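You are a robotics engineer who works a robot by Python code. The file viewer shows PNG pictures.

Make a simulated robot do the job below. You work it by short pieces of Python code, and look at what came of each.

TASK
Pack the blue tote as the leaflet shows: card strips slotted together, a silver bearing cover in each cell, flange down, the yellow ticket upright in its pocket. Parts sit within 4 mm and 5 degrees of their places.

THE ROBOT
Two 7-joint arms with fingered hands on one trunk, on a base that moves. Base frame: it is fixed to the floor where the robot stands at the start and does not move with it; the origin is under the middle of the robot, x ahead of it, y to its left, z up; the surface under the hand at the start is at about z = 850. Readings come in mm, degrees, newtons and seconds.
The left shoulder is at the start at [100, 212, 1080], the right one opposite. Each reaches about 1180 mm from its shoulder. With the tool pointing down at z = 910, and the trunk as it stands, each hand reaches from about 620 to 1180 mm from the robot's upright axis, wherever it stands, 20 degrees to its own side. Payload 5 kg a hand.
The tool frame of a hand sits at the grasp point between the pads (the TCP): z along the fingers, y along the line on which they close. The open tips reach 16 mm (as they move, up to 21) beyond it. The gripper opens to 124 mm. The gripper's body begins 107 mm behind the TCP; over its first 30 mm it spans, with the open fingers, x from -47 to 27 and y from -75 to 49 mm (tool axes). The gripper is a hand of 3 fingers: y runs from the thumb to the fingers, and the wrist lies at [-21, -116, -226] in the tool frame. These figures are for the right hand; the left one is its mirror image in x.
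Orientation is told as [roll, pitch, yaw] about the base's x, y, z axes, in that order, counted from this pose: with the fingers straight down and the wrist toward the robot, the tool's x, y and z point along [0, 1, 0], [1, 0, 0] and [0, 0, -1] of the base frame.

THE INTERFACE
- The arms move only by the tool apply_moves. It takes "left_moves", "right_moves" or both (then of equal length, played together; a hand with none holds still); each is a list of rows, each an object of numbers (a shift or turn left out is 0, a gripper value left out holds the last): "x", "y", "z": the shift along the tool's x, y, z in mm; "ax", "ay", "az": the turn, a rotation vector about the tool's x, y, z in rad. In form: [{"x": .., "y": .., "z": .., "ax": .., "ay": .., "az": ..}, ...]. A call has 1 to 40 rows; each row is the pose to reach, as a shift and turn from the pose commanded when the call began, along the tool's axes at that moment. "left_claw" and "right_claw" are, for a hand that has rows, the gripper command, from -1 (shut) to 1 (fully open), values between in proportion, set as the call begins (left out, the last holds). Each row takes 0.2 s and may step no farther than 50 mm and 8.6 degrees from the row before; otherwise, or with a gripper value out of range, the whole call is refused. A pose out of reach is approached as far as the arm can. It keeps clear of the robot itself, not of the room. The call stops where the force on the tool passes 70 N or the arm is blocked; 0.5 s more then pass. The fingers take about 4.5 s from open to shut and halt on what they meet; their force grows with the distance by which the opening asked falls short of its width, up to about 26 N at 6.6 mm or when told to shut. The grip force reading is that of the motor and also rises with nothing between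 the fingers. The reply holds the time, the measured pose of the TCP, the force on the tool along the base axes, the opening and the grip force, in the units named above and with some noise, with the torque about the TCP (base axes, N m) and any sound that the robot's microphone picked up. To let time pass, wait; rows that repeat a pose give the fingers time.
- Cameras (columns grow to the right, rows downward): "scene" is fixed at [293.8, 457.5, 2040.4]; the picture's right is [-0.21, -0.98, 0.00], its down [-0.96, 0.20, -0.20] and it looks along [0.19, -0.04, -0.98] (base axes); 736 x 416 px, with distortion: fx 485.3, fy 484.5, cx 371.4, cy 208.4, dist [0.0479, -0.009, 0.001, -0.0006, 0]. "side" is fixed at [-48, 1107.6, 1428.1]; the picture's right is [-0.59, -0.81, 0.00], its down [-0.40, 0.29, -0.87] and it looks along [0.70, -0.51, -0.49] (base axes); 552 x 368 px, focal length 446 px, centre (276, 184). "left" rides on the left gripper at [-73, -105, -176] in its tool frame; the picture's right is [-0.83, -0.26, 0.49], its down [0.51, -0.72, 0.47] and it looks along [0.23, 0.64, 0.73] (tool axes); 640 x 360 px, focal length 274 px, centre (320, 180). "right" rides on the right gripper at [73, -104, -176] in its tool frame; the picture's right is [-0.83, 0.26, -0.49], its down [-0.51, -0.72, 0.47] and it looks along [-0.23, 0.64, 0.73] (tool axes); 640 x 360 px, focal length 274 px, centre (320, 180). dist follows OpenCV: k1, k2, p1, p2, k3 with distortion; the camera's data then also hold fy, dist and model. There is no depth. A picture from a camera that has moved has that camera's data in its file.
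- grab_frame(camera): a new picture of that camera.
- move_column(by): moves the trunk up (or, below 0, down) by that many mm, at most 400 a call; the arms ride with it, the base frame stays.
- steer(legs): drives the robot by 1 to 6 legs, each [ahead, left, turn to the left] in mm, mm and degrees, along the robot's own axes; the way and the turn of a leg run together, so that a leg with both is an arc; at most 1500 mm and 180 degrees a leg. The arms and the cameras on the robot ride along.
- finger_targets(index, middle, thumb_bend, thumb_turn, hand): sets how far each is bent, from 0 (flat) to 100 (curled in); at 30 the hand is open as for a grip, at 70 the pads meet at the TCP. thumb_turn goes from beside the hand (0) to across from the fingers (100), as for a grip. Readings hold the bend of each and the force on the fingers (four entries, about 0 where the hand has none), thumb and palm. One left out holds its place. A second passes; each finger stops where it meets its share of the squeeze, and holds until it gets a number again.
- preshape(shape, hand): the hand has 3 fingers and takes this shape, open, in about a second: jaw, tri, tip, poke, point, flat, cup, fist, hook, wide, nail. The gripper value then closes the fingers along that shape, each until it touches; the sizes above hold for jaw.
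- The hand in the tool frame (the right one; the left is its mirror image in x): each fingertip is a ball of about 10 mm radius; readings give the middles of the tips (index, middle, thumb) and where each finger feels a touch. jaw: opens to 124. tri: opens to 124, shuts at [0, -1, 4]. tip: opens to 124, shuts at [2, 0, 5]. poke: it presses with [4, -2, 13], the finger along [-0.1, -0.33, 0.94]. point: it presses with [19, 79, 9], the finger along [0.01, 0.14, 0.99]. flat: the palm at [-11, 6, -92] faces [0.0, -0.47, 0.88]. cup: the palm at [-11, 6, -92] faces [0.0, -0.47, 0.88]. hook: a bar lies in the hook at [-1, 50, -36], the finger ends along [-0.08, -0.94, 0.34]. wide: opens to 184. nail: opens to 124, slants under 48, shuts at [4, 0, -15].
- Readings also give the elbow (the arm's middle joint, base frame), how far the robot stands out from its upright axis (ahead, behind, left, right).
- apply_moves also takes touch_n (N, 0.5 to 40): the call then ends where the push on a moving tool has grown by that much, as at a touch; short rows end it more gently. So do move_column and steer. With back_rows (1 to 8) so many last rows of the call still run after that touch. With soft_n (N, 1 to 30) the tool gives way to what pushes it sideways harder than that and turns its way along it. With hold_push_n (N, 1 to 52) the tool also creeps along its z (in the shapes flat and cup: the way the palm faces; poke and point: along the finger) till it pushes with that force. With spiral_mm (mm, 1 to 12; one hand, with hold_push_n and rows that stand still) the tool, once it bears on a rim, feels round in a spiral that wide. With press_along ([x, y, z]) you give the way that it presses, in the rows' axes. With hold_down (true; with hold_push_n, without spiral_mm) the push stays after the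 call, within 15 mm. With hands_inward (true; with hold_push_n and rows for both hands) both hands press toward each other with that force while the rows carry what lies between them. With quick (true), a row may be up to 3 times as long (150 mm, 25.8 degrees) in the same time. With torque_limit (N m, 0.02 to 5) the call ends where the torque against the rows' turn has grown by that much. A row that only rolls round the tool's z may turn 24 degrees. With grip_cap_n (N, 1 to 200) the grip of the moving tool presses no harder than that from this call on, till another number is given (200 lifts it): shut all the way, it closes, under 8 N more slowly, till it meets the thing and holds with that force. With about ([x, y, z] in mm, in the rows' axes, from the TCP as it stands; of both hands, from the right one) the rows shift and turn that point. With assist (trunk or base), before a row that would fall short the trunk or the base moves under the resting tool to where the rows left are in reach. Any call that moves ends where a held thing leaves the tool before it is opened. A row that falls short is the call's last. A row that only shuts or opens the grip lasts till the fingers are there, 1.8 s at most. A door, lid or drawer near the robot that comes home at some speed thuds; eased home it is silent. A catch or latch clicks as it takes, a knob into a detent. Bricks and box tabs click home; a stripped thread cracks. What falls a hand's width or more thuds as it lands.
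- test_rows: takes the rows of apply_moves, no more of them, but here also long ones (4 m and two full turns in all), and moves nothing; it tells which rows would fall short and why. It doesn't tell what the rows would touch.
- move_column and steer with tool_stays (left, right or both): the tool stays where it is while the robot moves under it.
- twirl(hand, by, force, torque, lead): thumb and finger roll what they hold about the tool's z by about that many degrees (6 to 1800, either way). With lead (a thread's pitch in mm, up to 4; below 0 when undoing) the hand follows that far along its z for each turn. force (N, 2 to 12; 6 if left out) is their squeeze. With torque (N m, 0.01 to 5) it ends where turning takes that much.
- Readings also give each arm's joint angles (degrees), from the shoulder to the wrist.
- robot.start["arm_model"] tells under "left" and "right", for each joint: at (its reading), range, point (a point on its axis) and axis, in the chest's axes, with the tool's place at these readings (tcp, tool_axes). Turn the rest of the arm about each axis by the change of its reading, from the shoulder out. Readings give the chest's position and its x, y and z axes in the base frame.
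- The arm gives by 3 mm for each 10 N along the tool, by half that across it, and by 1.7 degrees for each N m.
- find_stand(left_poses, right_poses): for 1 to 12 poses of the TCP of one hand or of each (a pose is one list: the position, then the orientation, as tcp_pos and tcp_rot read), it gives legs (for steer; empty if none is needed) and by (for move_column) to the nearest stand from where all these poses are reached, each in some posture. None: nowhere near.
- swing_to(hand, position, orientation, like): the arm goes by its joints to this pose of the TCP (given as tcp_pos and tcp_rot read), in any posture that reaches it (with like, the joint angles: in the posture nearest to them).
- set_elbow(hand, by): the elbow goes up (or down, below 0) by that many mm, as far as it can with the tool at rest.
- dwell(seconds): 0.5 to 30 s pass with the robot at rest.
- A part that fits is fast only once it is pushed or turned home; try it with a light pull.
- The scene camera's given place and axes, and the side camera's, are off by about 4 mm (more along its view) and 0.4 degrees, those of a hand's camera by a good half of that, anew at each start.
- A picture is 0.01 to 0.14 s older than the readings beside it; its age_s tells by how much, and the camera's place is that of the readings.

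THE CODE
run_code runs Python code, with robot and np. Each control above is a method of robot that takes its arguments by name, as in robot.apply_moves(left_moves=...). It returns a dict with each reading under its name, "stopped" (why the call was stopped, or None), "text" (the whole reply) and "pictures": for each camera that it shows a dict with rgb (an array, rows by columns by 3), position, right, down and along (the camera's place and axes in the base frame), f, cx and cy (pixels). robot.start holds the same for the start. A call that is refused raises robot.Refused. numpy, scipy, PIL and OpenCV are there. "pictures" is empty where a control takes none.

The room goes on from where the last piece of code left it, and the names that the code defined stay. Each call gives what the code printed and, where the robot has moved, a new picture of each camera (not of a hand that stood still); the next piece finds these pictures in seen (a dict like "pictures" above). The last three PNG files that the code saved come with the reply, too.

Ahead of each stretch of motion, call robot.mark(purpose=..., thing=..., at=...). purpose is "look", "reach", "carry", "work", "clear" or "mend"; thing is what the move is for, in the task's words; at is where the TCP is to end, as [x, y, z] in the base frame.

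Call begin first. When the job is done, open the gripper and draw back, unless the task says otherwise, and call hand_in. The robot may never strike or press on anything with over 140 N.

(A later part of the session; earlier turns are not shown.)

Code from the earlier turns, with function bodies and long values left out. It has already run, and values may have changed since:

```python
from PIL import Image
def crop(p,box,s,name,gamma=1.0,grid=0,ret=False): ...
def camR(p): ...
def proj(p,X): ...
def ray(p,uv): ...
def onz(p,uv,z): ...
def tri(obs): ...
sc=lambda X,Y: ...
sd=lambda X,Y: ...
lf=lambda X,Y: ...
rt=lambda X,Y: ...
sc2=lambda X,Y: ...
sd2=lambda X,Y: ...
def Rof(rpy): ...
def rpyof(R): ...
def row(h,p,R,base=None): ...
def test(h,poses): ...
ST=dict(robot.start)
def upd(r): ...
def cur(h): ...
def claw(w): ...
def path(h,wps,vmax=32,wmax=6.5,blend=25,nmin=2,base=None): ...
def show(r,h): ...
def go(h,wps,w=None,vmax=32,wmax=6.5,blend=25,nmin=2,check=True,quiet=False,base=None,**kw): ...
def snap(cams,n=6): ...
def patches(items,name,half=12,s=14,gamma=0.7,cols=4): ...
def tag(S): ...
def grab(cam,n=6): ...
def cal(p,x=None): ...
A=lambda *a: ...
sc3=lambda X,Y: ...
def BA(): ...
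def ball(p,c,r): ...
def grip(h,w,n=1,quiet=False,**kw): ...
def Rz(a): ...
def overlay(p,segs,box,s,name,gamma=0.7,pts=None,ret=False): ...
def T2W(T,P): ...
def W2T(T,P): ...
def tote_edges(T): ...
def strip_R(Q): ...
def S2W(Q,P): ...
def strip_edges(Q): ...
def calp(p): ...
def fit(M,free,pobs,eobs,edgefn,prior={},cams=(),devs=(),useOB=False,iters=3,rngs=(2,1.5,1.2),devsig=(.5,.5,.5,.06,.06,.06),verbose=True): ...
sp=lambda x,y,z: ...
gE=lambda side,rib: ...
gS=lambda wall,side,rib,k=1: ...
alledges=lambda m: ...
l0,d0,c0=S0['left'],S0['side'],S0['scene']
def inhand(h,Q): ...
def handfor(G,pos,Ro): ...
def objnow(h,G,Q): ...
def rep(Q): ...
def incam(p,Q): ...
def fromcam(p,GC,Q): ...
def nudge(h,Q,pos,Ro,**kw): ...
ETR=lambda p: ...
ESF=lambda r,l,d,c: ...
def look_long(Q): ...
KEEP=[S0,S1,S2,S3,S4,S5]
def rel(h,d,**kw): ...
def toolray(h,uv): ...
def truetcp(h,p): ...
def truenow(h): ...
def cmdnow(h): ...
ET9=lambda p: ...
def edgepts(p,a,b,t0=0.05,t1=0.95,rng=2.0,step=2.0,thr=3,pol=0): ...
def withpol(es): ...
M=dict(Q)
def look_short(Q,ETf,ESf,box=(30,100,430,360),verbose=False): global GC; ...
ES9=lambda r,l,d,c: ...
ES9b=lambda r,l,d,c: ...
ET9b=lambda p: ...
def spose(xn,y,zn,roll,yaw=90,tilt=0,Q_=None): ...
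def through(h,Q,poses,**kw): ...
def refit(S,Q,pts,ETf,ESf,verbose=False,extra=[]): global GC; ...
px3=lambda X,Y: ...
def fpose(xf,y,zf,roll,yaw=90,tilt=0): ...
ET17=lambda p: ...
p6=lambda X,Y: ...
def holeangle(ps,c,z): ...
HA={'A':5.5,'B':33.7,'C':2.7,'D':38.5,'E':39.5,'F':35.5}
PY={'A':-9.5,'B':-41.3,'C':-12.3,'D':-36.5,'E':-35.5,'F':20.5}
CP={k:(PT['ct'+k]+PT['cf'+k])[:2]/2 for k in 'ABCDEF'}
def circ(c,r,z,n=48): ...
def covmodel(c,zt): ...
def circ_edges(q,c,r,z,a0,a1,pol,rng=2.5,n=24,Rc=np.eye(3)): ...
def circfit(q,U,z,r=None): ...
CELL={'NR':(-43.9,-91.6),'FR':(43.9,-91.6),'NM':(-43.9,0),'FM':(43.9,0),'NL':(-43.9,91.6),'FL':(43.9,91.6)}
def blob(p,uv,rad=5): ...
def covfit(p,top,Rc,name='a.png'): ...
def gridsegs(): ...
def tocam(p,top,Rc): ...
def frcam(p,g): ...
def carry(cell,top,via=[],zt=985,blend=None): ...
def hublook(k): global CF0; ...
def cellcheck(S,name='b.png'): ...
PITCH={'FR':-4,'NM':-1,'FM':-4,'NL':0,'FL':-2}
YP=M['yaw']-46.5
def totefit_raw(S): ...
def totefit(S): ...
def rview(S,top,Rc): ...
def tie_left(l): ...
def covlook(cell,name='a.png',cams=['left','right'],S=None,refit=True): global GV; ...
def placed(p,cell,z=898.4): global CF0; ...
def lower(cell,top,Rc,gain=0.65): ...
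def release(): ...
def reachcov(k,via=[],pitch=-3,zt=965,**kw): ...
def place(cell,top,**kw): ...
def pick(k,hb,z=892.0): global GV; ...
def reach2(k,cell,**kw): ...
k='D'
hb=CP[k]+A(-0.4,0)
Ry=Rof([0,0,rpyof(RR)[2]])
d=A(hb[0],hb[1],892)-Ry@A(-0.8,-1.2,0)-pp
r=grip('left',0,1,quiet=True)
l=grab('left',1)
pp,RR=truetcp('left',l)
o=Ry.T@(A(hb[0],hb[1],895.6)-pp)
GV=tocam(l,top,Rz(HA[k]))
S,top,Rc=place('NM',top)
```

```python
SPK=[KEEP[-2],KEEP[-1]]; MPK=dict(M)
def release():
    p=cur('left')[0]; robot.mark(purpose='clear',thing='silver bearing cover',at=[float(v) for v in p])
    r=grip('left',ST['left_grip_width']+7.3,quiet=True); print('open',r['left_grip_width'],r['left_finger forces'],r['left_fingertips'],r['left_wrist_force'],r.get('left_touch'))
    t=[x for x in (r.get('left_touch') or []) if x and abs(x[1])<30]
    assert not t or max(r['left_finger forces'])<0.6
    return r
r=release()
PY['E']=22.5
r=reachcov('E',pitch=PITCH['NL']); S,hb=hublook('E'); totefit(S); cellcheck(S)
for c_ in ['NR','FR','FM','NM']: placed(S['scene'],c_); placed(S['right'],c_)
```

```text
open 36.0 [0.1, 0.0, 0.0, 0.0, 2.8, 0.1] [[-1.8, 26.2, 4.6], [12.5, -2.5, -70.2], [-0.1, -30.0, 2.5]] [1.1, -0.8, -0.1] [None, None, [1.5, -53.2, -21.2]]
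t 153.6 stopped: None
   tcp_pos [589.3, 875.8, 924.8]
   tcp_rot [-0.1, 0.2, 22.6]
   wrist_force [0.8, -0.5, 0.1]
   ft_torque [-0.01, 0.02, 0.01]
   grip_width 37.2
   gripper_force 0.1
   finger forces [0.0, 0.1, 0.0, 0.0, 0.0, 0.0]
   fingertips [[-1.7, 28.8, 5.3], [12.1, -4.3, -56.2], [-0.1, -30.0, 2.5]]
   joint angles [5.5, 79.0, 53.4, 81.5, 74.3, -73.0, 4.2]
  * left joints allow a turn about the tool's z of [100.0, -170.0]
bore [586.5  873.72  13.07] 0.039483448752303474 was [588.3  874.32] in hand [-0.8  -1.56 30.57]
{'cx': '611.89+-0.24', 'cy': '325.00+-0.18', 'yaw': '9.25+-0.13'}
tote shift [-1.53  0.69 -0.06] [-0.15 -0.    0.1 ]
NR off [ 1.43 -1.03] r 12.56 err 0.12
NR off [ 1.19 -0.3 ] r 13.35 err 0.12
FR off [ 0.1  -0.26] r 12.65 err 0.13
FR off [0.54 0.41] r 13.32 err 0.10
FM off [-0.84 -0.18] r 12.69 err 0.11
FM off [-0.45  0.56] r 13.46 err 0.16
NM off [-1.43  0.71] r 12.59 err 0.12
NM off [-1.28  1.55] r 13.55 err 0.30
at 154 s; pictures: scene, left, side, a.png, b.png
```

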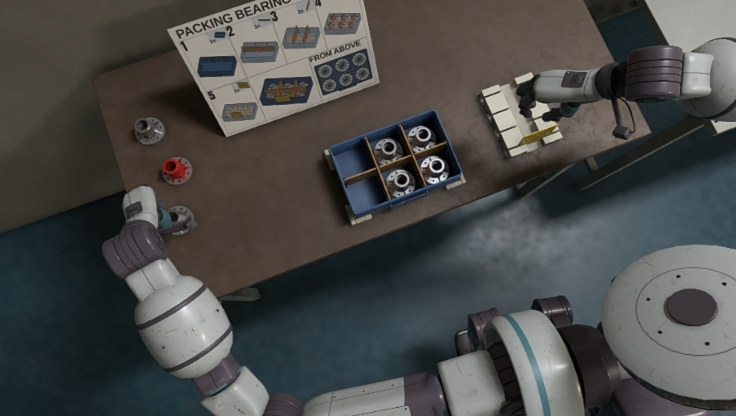

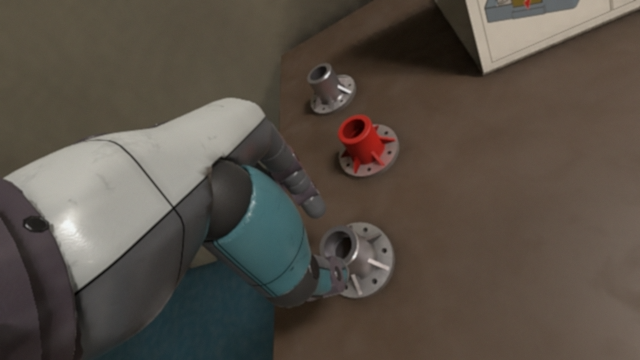

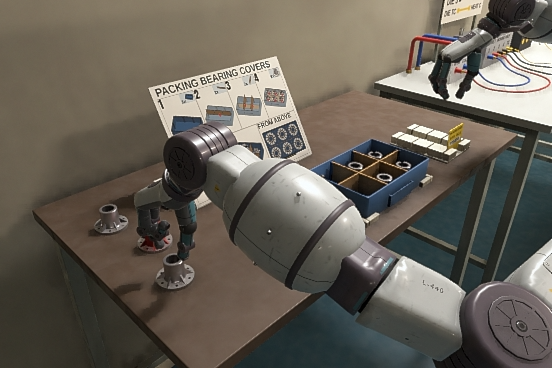

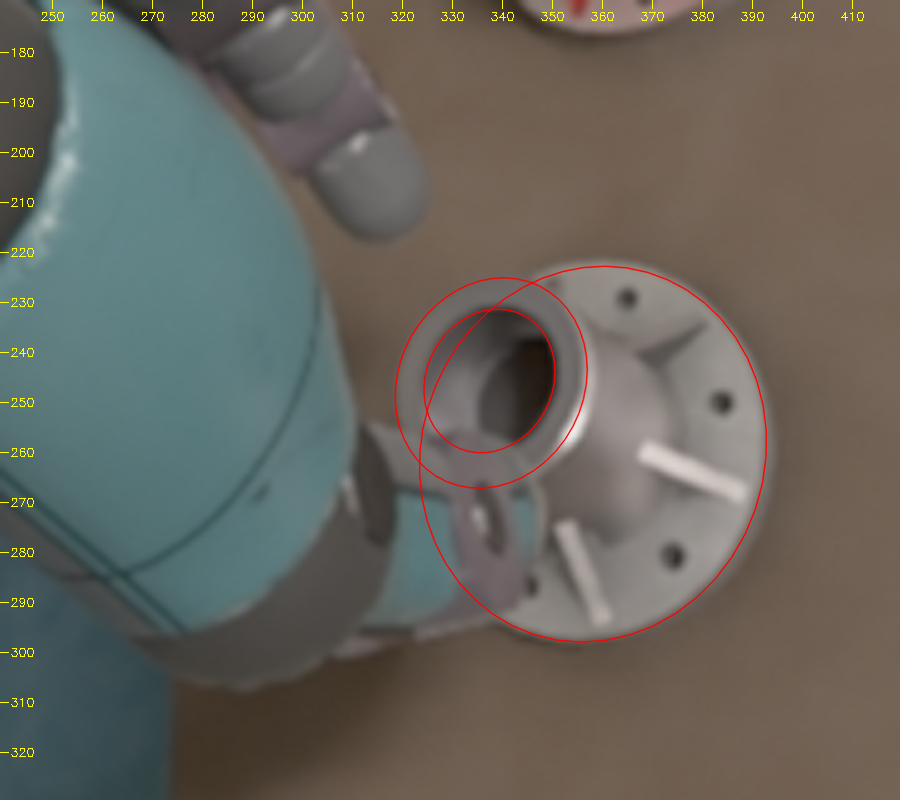

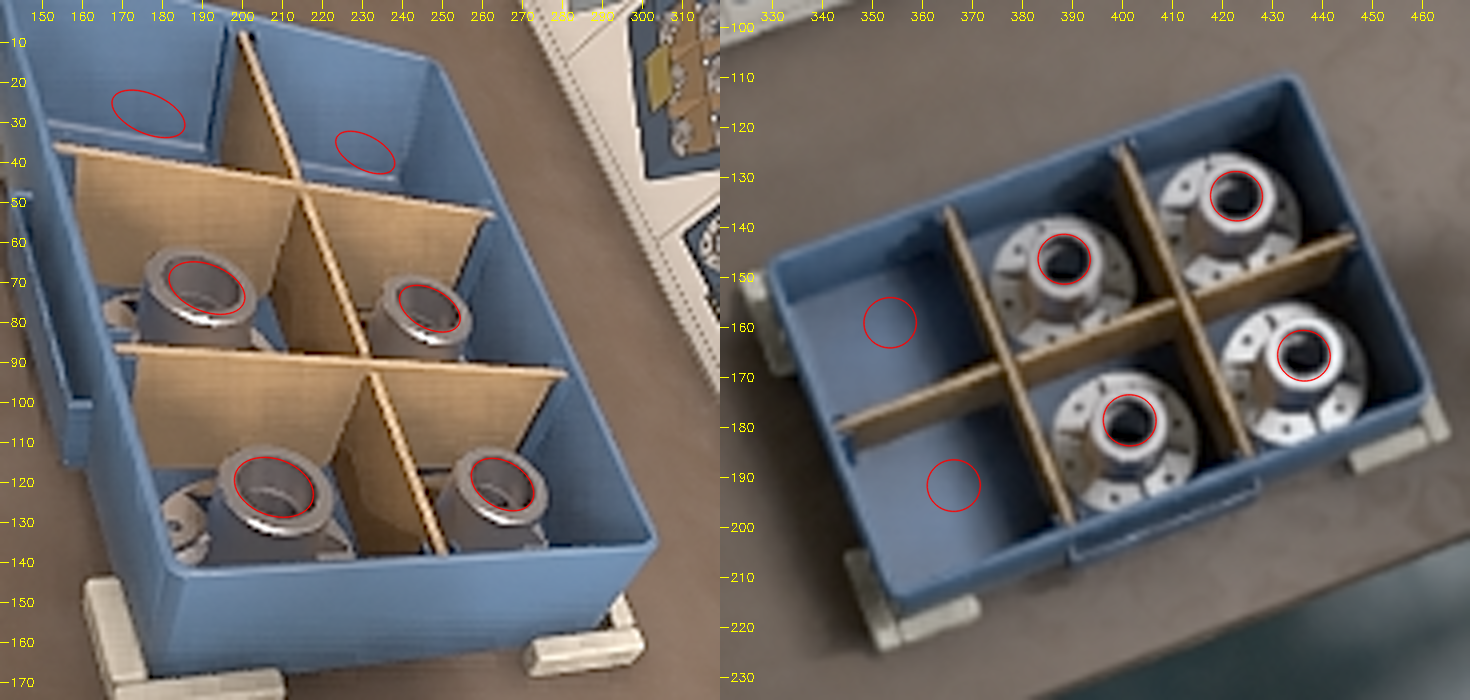

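```python
top,Rc=pick('E',hb)
CELL['NL']=(-43.2,91.0)
try: S,top,Rc=place('NL',top)
finally: CELL['NL']=(-43.9,91.6)
```

```text
at [587.86 873.42 890.29] hub in hand [ 0.8  -1.14 -5.31]
grip 34.8 [9.5, 0.0, 0.0, 0.0, 9.8, 0.1] [[-0.9, 25.0, 4.9], [12.6, -5.6, -63.6], [0.4, -27.6, 3.2]] [[-0.3, 17.4, 5.3], None, [-1.5, -18.8, 3.2]]
fit n 14 14 2 rms 1.03 lean [-0.34 -1.51] spin 2.0
t 162.0 stopped: None
   tcp_pos [558.0, 409.3, 967.7]
   tcp_rot [-0.3, 0.3, -37.4]
   wrist_force [-0.5, 0.2, -1.1]
   ft_torque [-0.03, 0.03, -0.04]
   grip_width 34.7
   gripper_force 11.6
   finger forces [9.6, 0.0, 0.0, 0.1, 9.6, 0.1]
   fingertips [[-2.0, 24.8, 5.2], [11.8, -3.8, -71.7], [0.4, -27.6, 3.2]]
   joint angles [9.9, 83.7, 47.2, 125.4, 100.3, -73.1, -4.4]
  * left_touch [[-0.2, 17.6, 5.3], None, [-2.1, -18.4, 3.0]]
  * left joints allow a turn about the tool's z of [180.0, -160.0]
{}
dev [-0.37 -0.13 -0.   -0.   -0.   -0.01] ['iN', 'iR', 'iF', 'oF', 'oR']
fit n 14 14 2 rms 0.89 lean [-0.96 -0.1 ] spin 2.1
top off [  1.33  -0.52 972.21] bottom off [  2.1   -0.44 926.21]
stopped in row 18 (left hand): the force on the tool changed by as much as was asked; the commanded pose now lies on the row's line, as far along as the tool got [553.8, 407.6, 893.5] [-0.1, 0.0, 0.6] [10.1, 0.0, 0.1, 0.0, 10.2, 0.1] [[-0.5, 18.4, 5.7], None, [-2.1, -18.9, 3.1]]
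{}
dev [-0.45 -0.52 -0.03 -0.   -0.01 -0.01] ['iN', 'iR', 'iF', 'oF', 'oR']
top off [  0.15  -0.19 899.28] bottom off [  0.93  -0.11 853.29]
at 166 s; pictures: scene, left, side, b.png, c.png, a.png
```

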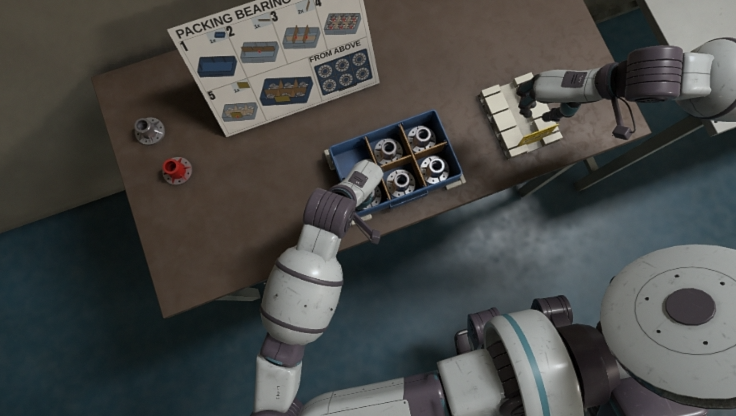

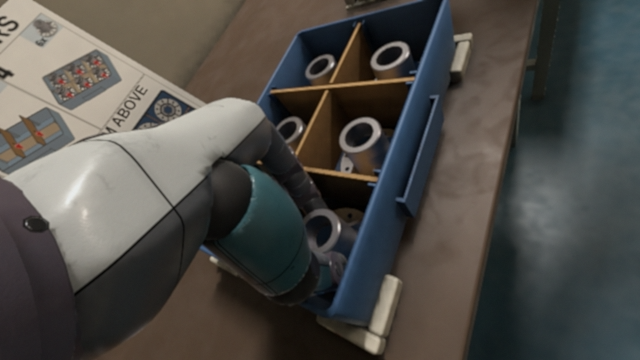

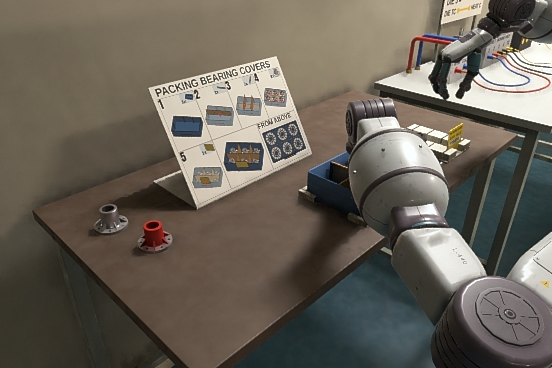

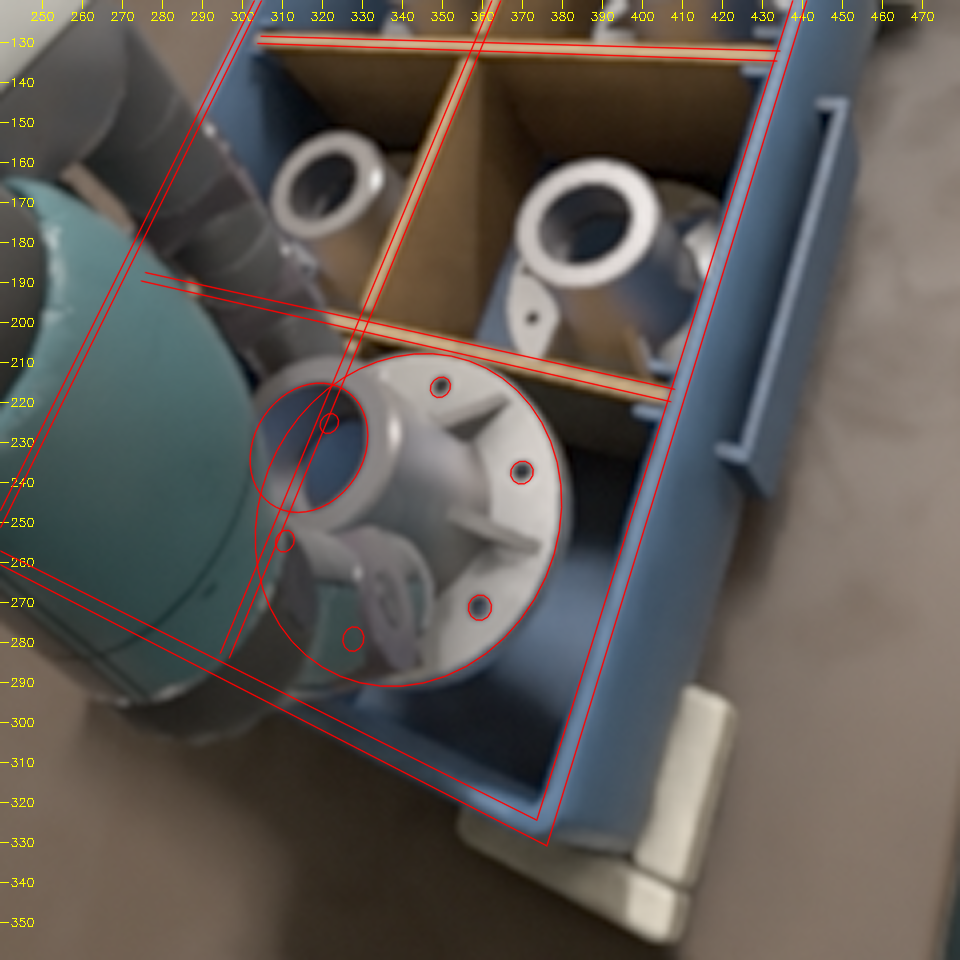

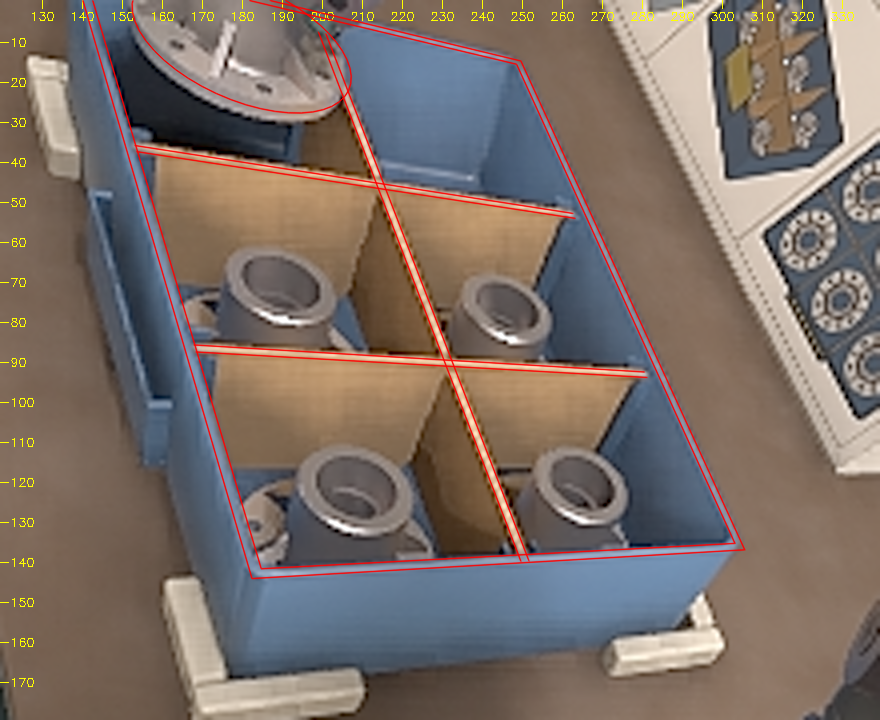

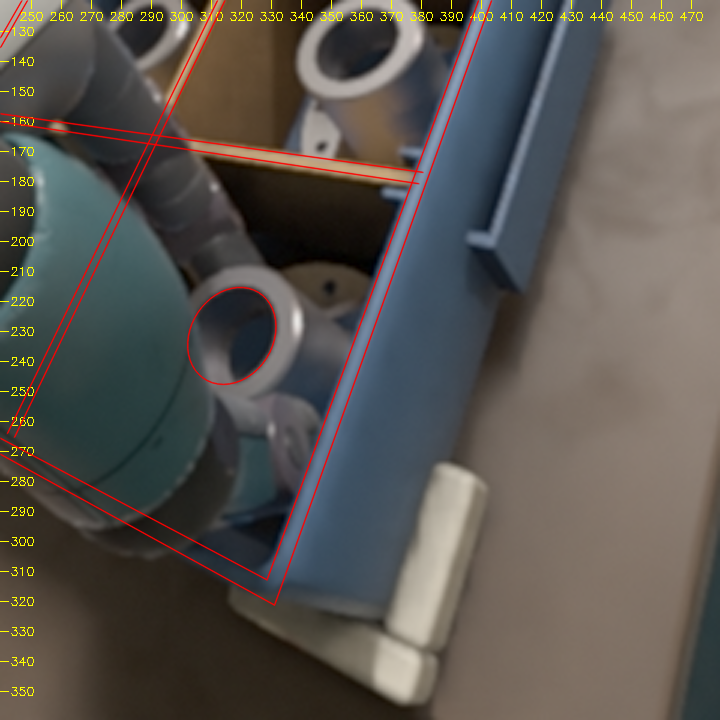

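```python
SPK+= [KEEP[-2],KEEP[-1]]
print('leaflet top left',tri([(cal(c0),A(166.8,29)),(cal(d0),A(148,87.5))]))
r=release()
PY['F']=18.5; c=CP['F']; b=cmdnow('left'); rp=rpyof(b[1])
for pt in(-3,-4,-5):
    w=[[b[0][0],b[0][1],975,*rp],[690,800,965,0,pt,8],[c[0],c[1],965,0,pt,PY['F']],[c[0],c[1],890,0,pt,PY['F']],[c[0],c[1],975,0,pt,PY['F']],[690,800,985,0,pt,5],[640,422,985,0,pt,YP],[640,422,893,0,pt,YP]]
    print(pt,robot.test_rows(left_moves=[row('left',q[:3],Rof(q[3:]),b) for q in w])['text'].split('\n')[0])
```

```text
leaflet top left (array([ 928.13,  751.94, 1114.62]), [array([0.1, 0.1]), array([-0.1, -0. ])])
open 41.2 [0.0, 0.0, 0.0, 0.0, 0.0, 0.0] [[-1.2, 30.5, 5.0], [13.7, -4.5, -60.4], [-0.2, -30.8, 2.9]] [0.3, 0.6, 0.4] None
-3 every row is in reach
-4 every row is in reach
-5 every row is in reach
at 168 s; pictures: scene, left, side
```

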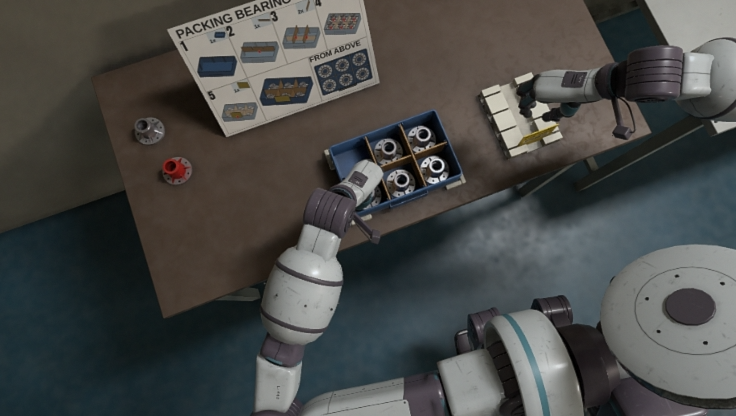

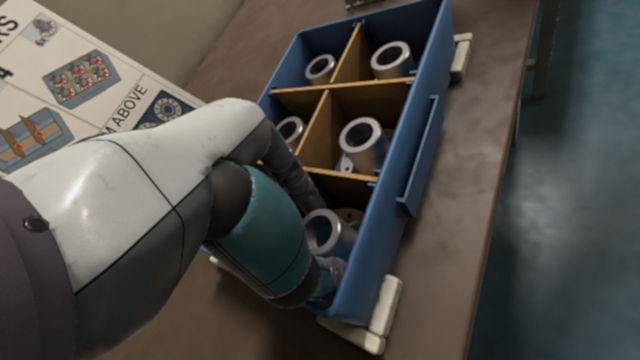

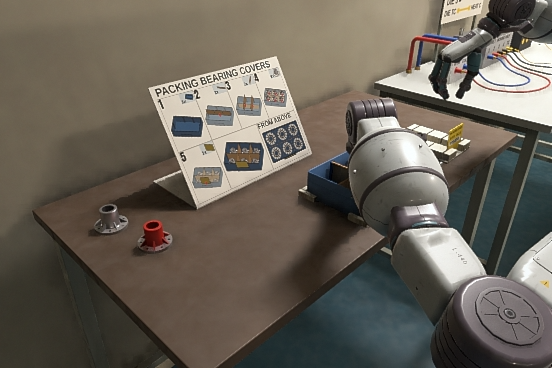

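```python
r=reachcov('F',via=[[715,790,965,0,-3,8]],pitch=-3); S,hb=hublook('F'); totefit(S); cellcheck(S)
for c_ in ['NL']: placed(S['scene'],c_); placed(S['right'],c_)
```

```text
t 173.1 stopped: None
   tcp_pos [833.4, 915.4, 927.2]
   tcp_rot [-0.1, -3.2, 18.2]
   wrist_force [0.5, 0.5, 0.5]
   ft_torque [0.02, -0.01, -0.03]
   grip_width 42.2
   gripper_force 0.0
   finger forces [0.0, 0.0, 0.0, 0.1, 0.1, 0.0]
   fingertips [[-0.6, 31.8, 5.8], [12.9, -4.2, -57.0], [-0.2, -30.8, 2.9]]
   joint angles [-36.0, 121.7, 54.1, 24.2, 128.4, -52.1, -24.0]
  * left joints allow a turn about the tool's z of [0.0, -70.0]
bore [832.67 914.22  13.07] 0.07756705153868104 was [833.17 915.03] in hand [ 0.11 -0.75 32.2 ]
{'cx': '611.97+-0.24', 'cy': '324.68+-0.19', 'yaw': '9.31+-0.14'}
tote shift [-1.45  0.37  0.  ] [ 0.35 -0.   -0.2 ]
NL off [ 0.23 -0.34] r 12.58 err 0.17
NL off [0.77 0.19] r 13.46 err 0.29
at 173 s; pictures: scene, left, side, a.png, b.png
```

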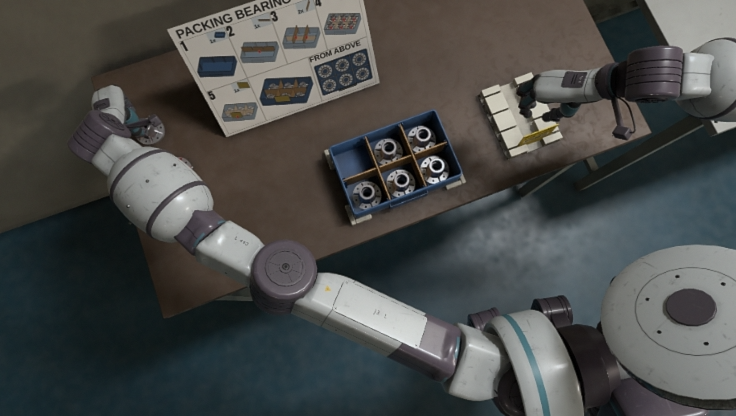

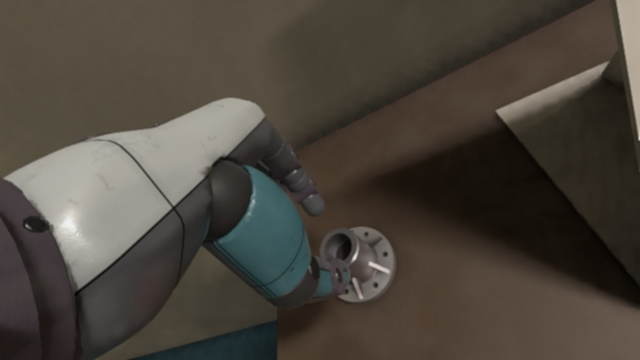

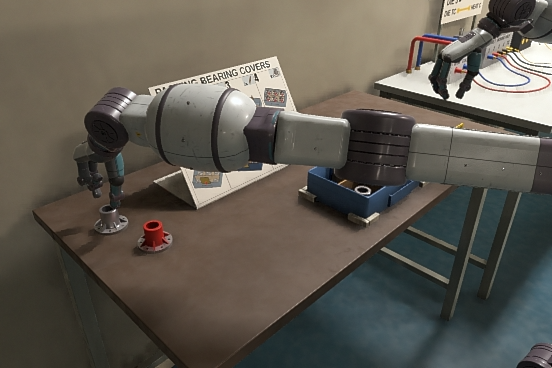

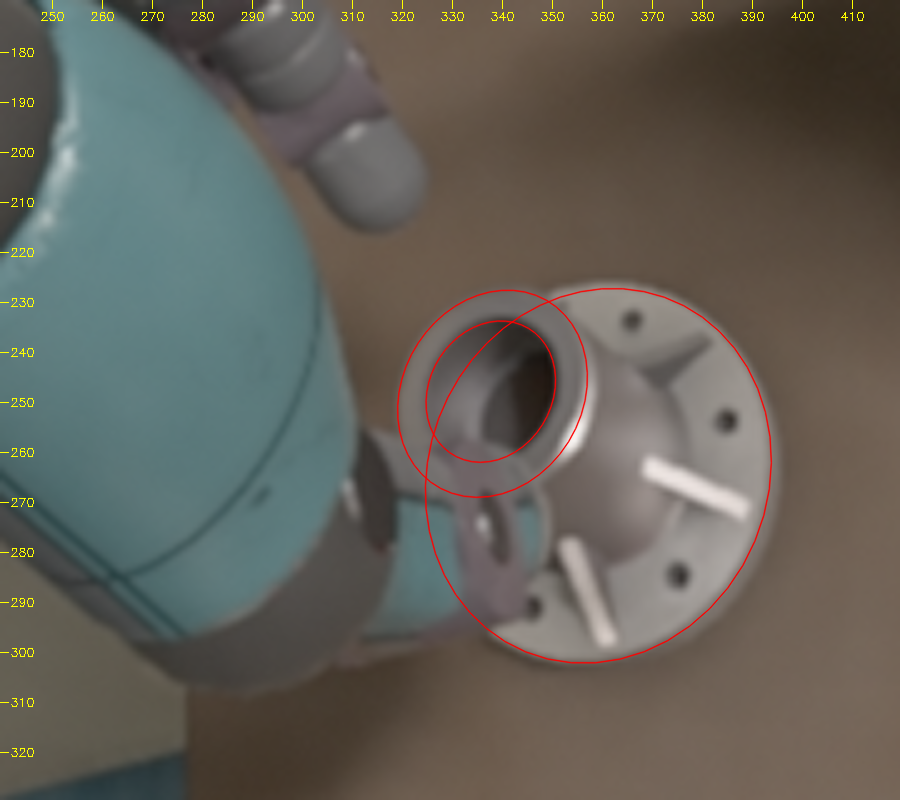

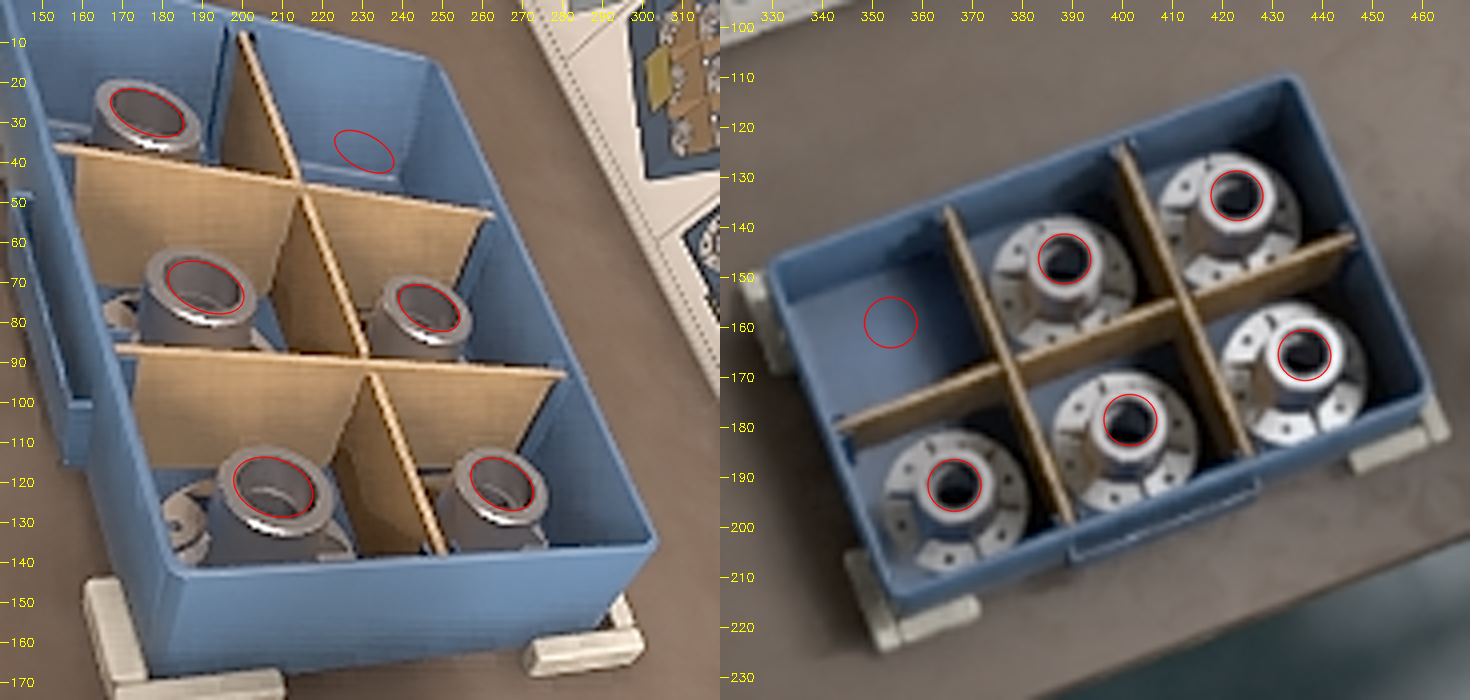

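```python
top,Rc=pick('F',hb)
S,top,Rc=place('FL',top,via=[[715,790,985,0,-3,8]],zt=982)
```

```text
at [833.32 914.9  892.78] hub in hand [-0.44 -0.84 -2.82]
grip 31.0 [10.2, 0.0, 0.0, 0.0, 10.4, 0.1] [[-1.6, 23.2, 5.0], [13.2, -4.5, -64.5], [-0.7, -28.0, 2.6]] [[-1.9, 18.2, 4.9], None, [-0.1, -19.8, 3.6]]
fit n 14 14 2 rms 1.02 lean [-0.67 -1.34] spin -3.3
t 182.0 stopped: None
   tcp_pos [642.4, 421.5, 969.1]
   tcp_rot [-0.2, -3.2, -37.3]
   wrist_force [-0.8, -0.1, -1.4]
   ft_torque [0.01, -0.03, 0.02]
   grip_width 31.0
   gripper_force 12.3
   finger forces [10.1, 0.0, 0.1, 0.0, 10.2, 0.1]
   fingertips [[-1.6, 23.2, 5.0], [13.4, -3.5, -71.3], [-0.7, -28.0, 2.6]]
   joint angles [8.3, 93.8, 40.9, 114.9, 105.5, -60.2, -10.8]
  * left_touch [[-2.2, 16.9, 4.5], None, [0.3, -20.3, 3.4]]
  * left joints allow a turn about the tool's z of [170.0, -170.0]
{}
dev [-0.71 -1.   -0.25  0.01  0.05  0.02] ['iN', 'iR', 'iF', 'iL', 'oF', 'oR']
fit n 14 13 2 rms 0.97 lean [-0.87  0.1 ] spin 1.3
top off [  0.1   -0.9  974.16] bottom off [  0.8   -0.98 928.17]
stopped in row 18 (left hand): the force on the tool changed by as much as was asked; the commanded pose now lies on the row's line, as far along as the tool got [640.8, 422.9, 895.4] [-0.8, -1.0, 1.4] [11.9, 0.0, 0.0, 0.0, 11.7, 0.1] [[-2.0, 15.9, 5.1], None, [-0.7, -19.9, 3.3]]
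{}
dev [-0.05 -0.9   0.66  0.04  0.04 -0.05] ['iN', 'iR', 'iF', 'iL', 'oF', 'oR']
top off [  0.74   0.34 898.81] bottom off [  1.49   0.21 852.82]
at 186 s; pictures: scene, left, side, b.png, c.png, a.png
```

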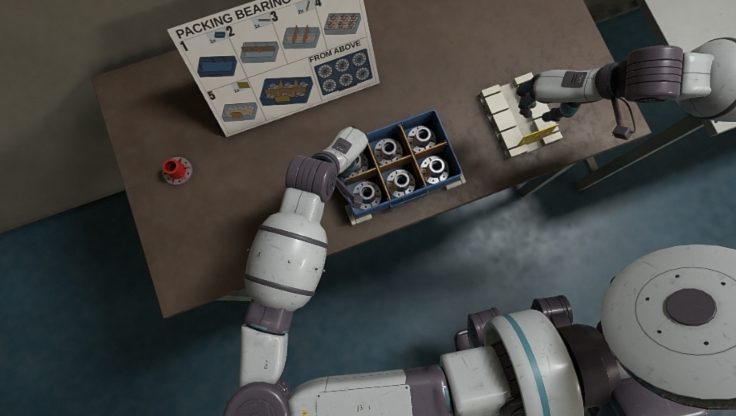

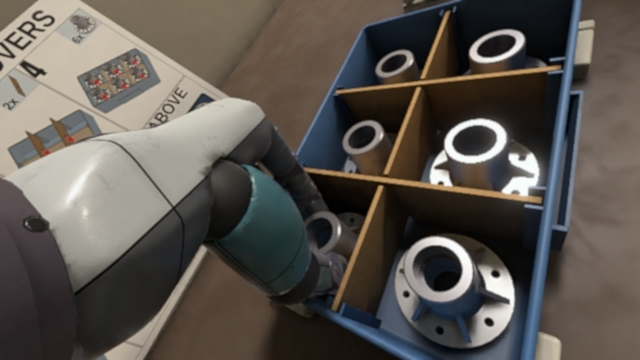

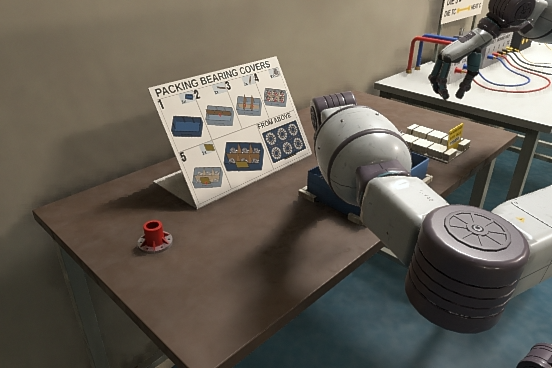

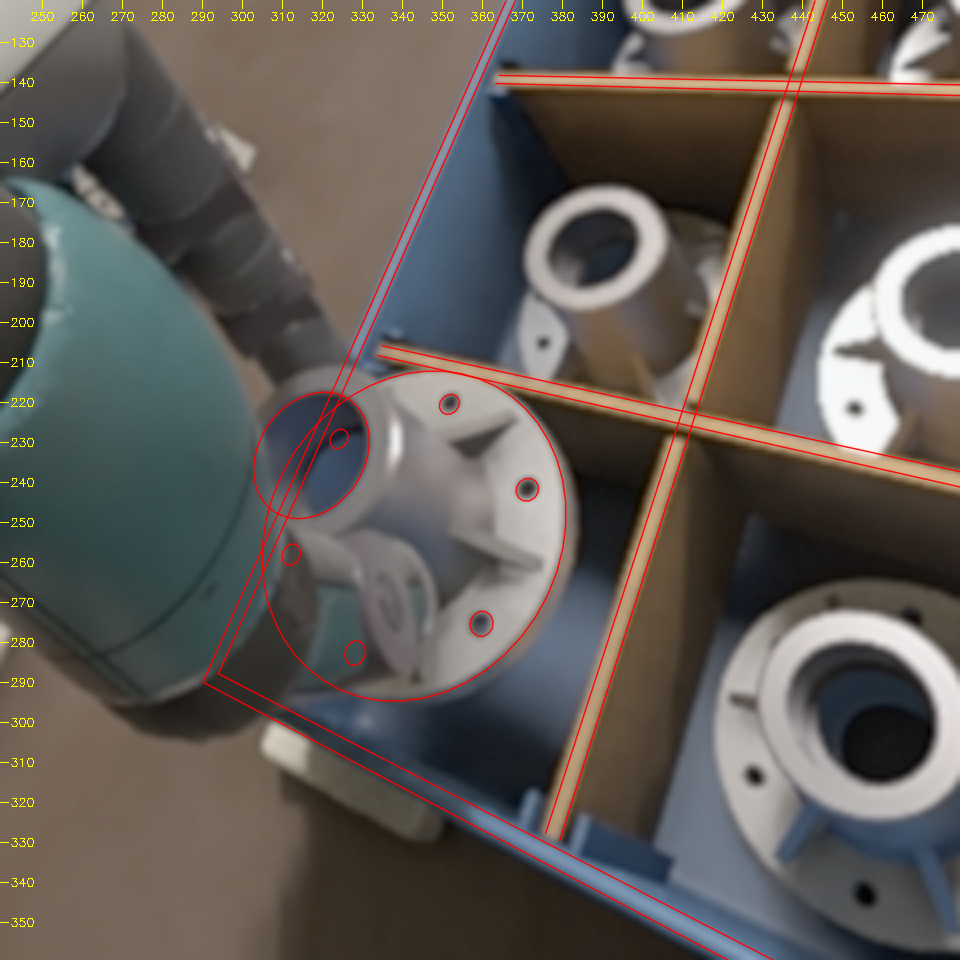

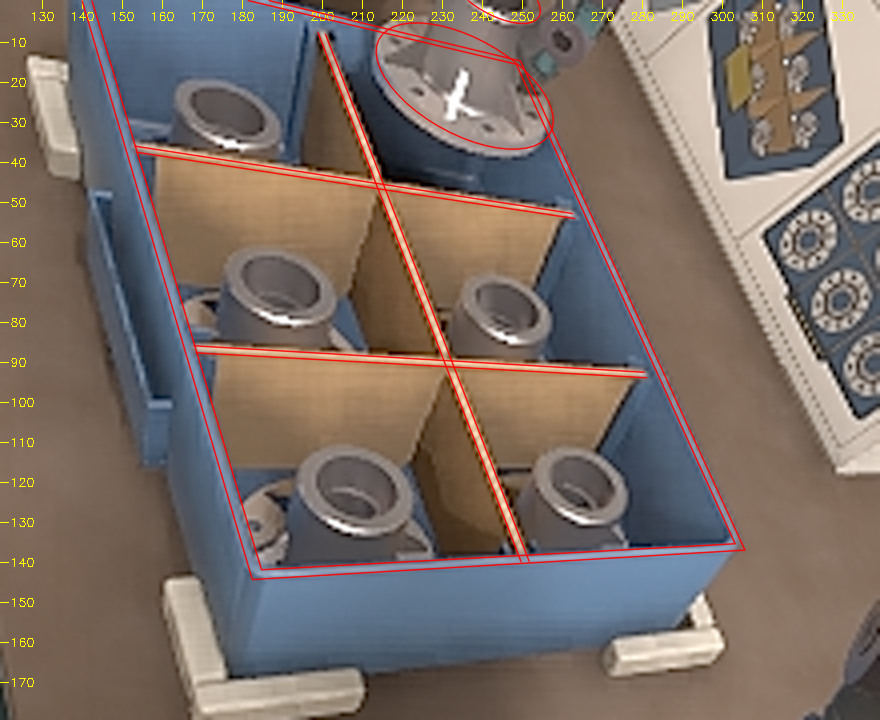

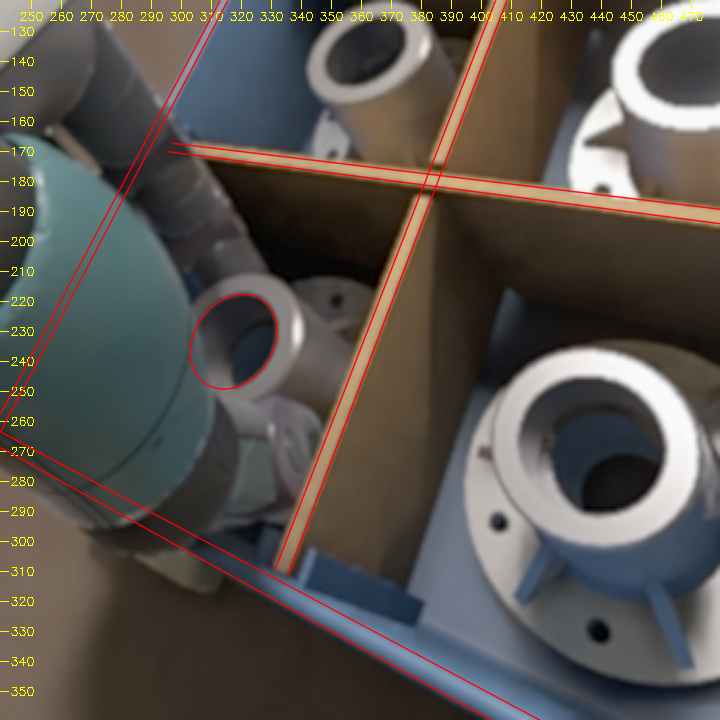

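```python
r=release()
robot.mark(purpose='clear',thing='silver bearing cover',at=[574,580,1000])
b=cmdnow('left'); rp=rpyof(b[1])
r=go('left',[[b[0][0],b[0][1],985,*rp],[574,580,1000,0,0,-50]],blend=[45],base=b,quiet=True)
S30=snap(['left','right','scene','side']); KEEP.append(S30); totefit(S30); cellcheck(S30)
for c_ in CELL: placed(S30['scene'],c_); placed(S30['right'],c_)
Image.fromarray(np.hstack([crop(SPK[0]['left'],(375,215,445,350),7,None,0.6,10,True),crop(SPK[1]['left'],(345,185,425,345),6,None,0.6,10,True)[:945]])).save('a.png')
crop(S30['right'],(130,40,180,125),12,'c.png',0.6,5)
```

```text
open 36.4 [0.0, 0.0, 0.0, 0.1, 2.8, 0.1] [[-2.2, 26.8, 4.7], [13.4, -3.5, -71.3], [-1.3, -30.2, 3.5]] [2.4, -2.4, 0.6] [None, None, [-2.7, -53.6, -24.7]]
{'cx': '611.85+-0.24', 'cy': '325.00+-0.18', 'yaw': '9.27+-0.14'}
tote shift [-1.57  0.69 -0.04] [0.05 0.2  0.  ]
NR off [ 1.44 -0.98] r 12.57 err 0.10
NR off [ 1.32 -0.37] r 13.39 err 0.11
FR off [ 0.15 -0.22] r 12.68 err 0.16
FR off [0.49 0.36] r 13.30 err 0.13
NM off [-1.41  0.71] r 12.58 err 0.09
NM off [-1.73 -0.29] r 14.69 err 0.88
FM off [-0.79 -0.19] r 12.70 err 0.11
FM off [-0.53  0.19] r 13.54 err 0.19
NL off [ 0.22 -0.7 ] r 12.59 err 0.16
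NL off [0.5  0.23] r 13.48 err 0.39
FL off [0.65 0.73] r 12.78 err 0.16
FL off [1.13 1.61] r 13.45 err 0.28
at 190 s; pictures: scene, left, side, b.png, a.png, c.png
```

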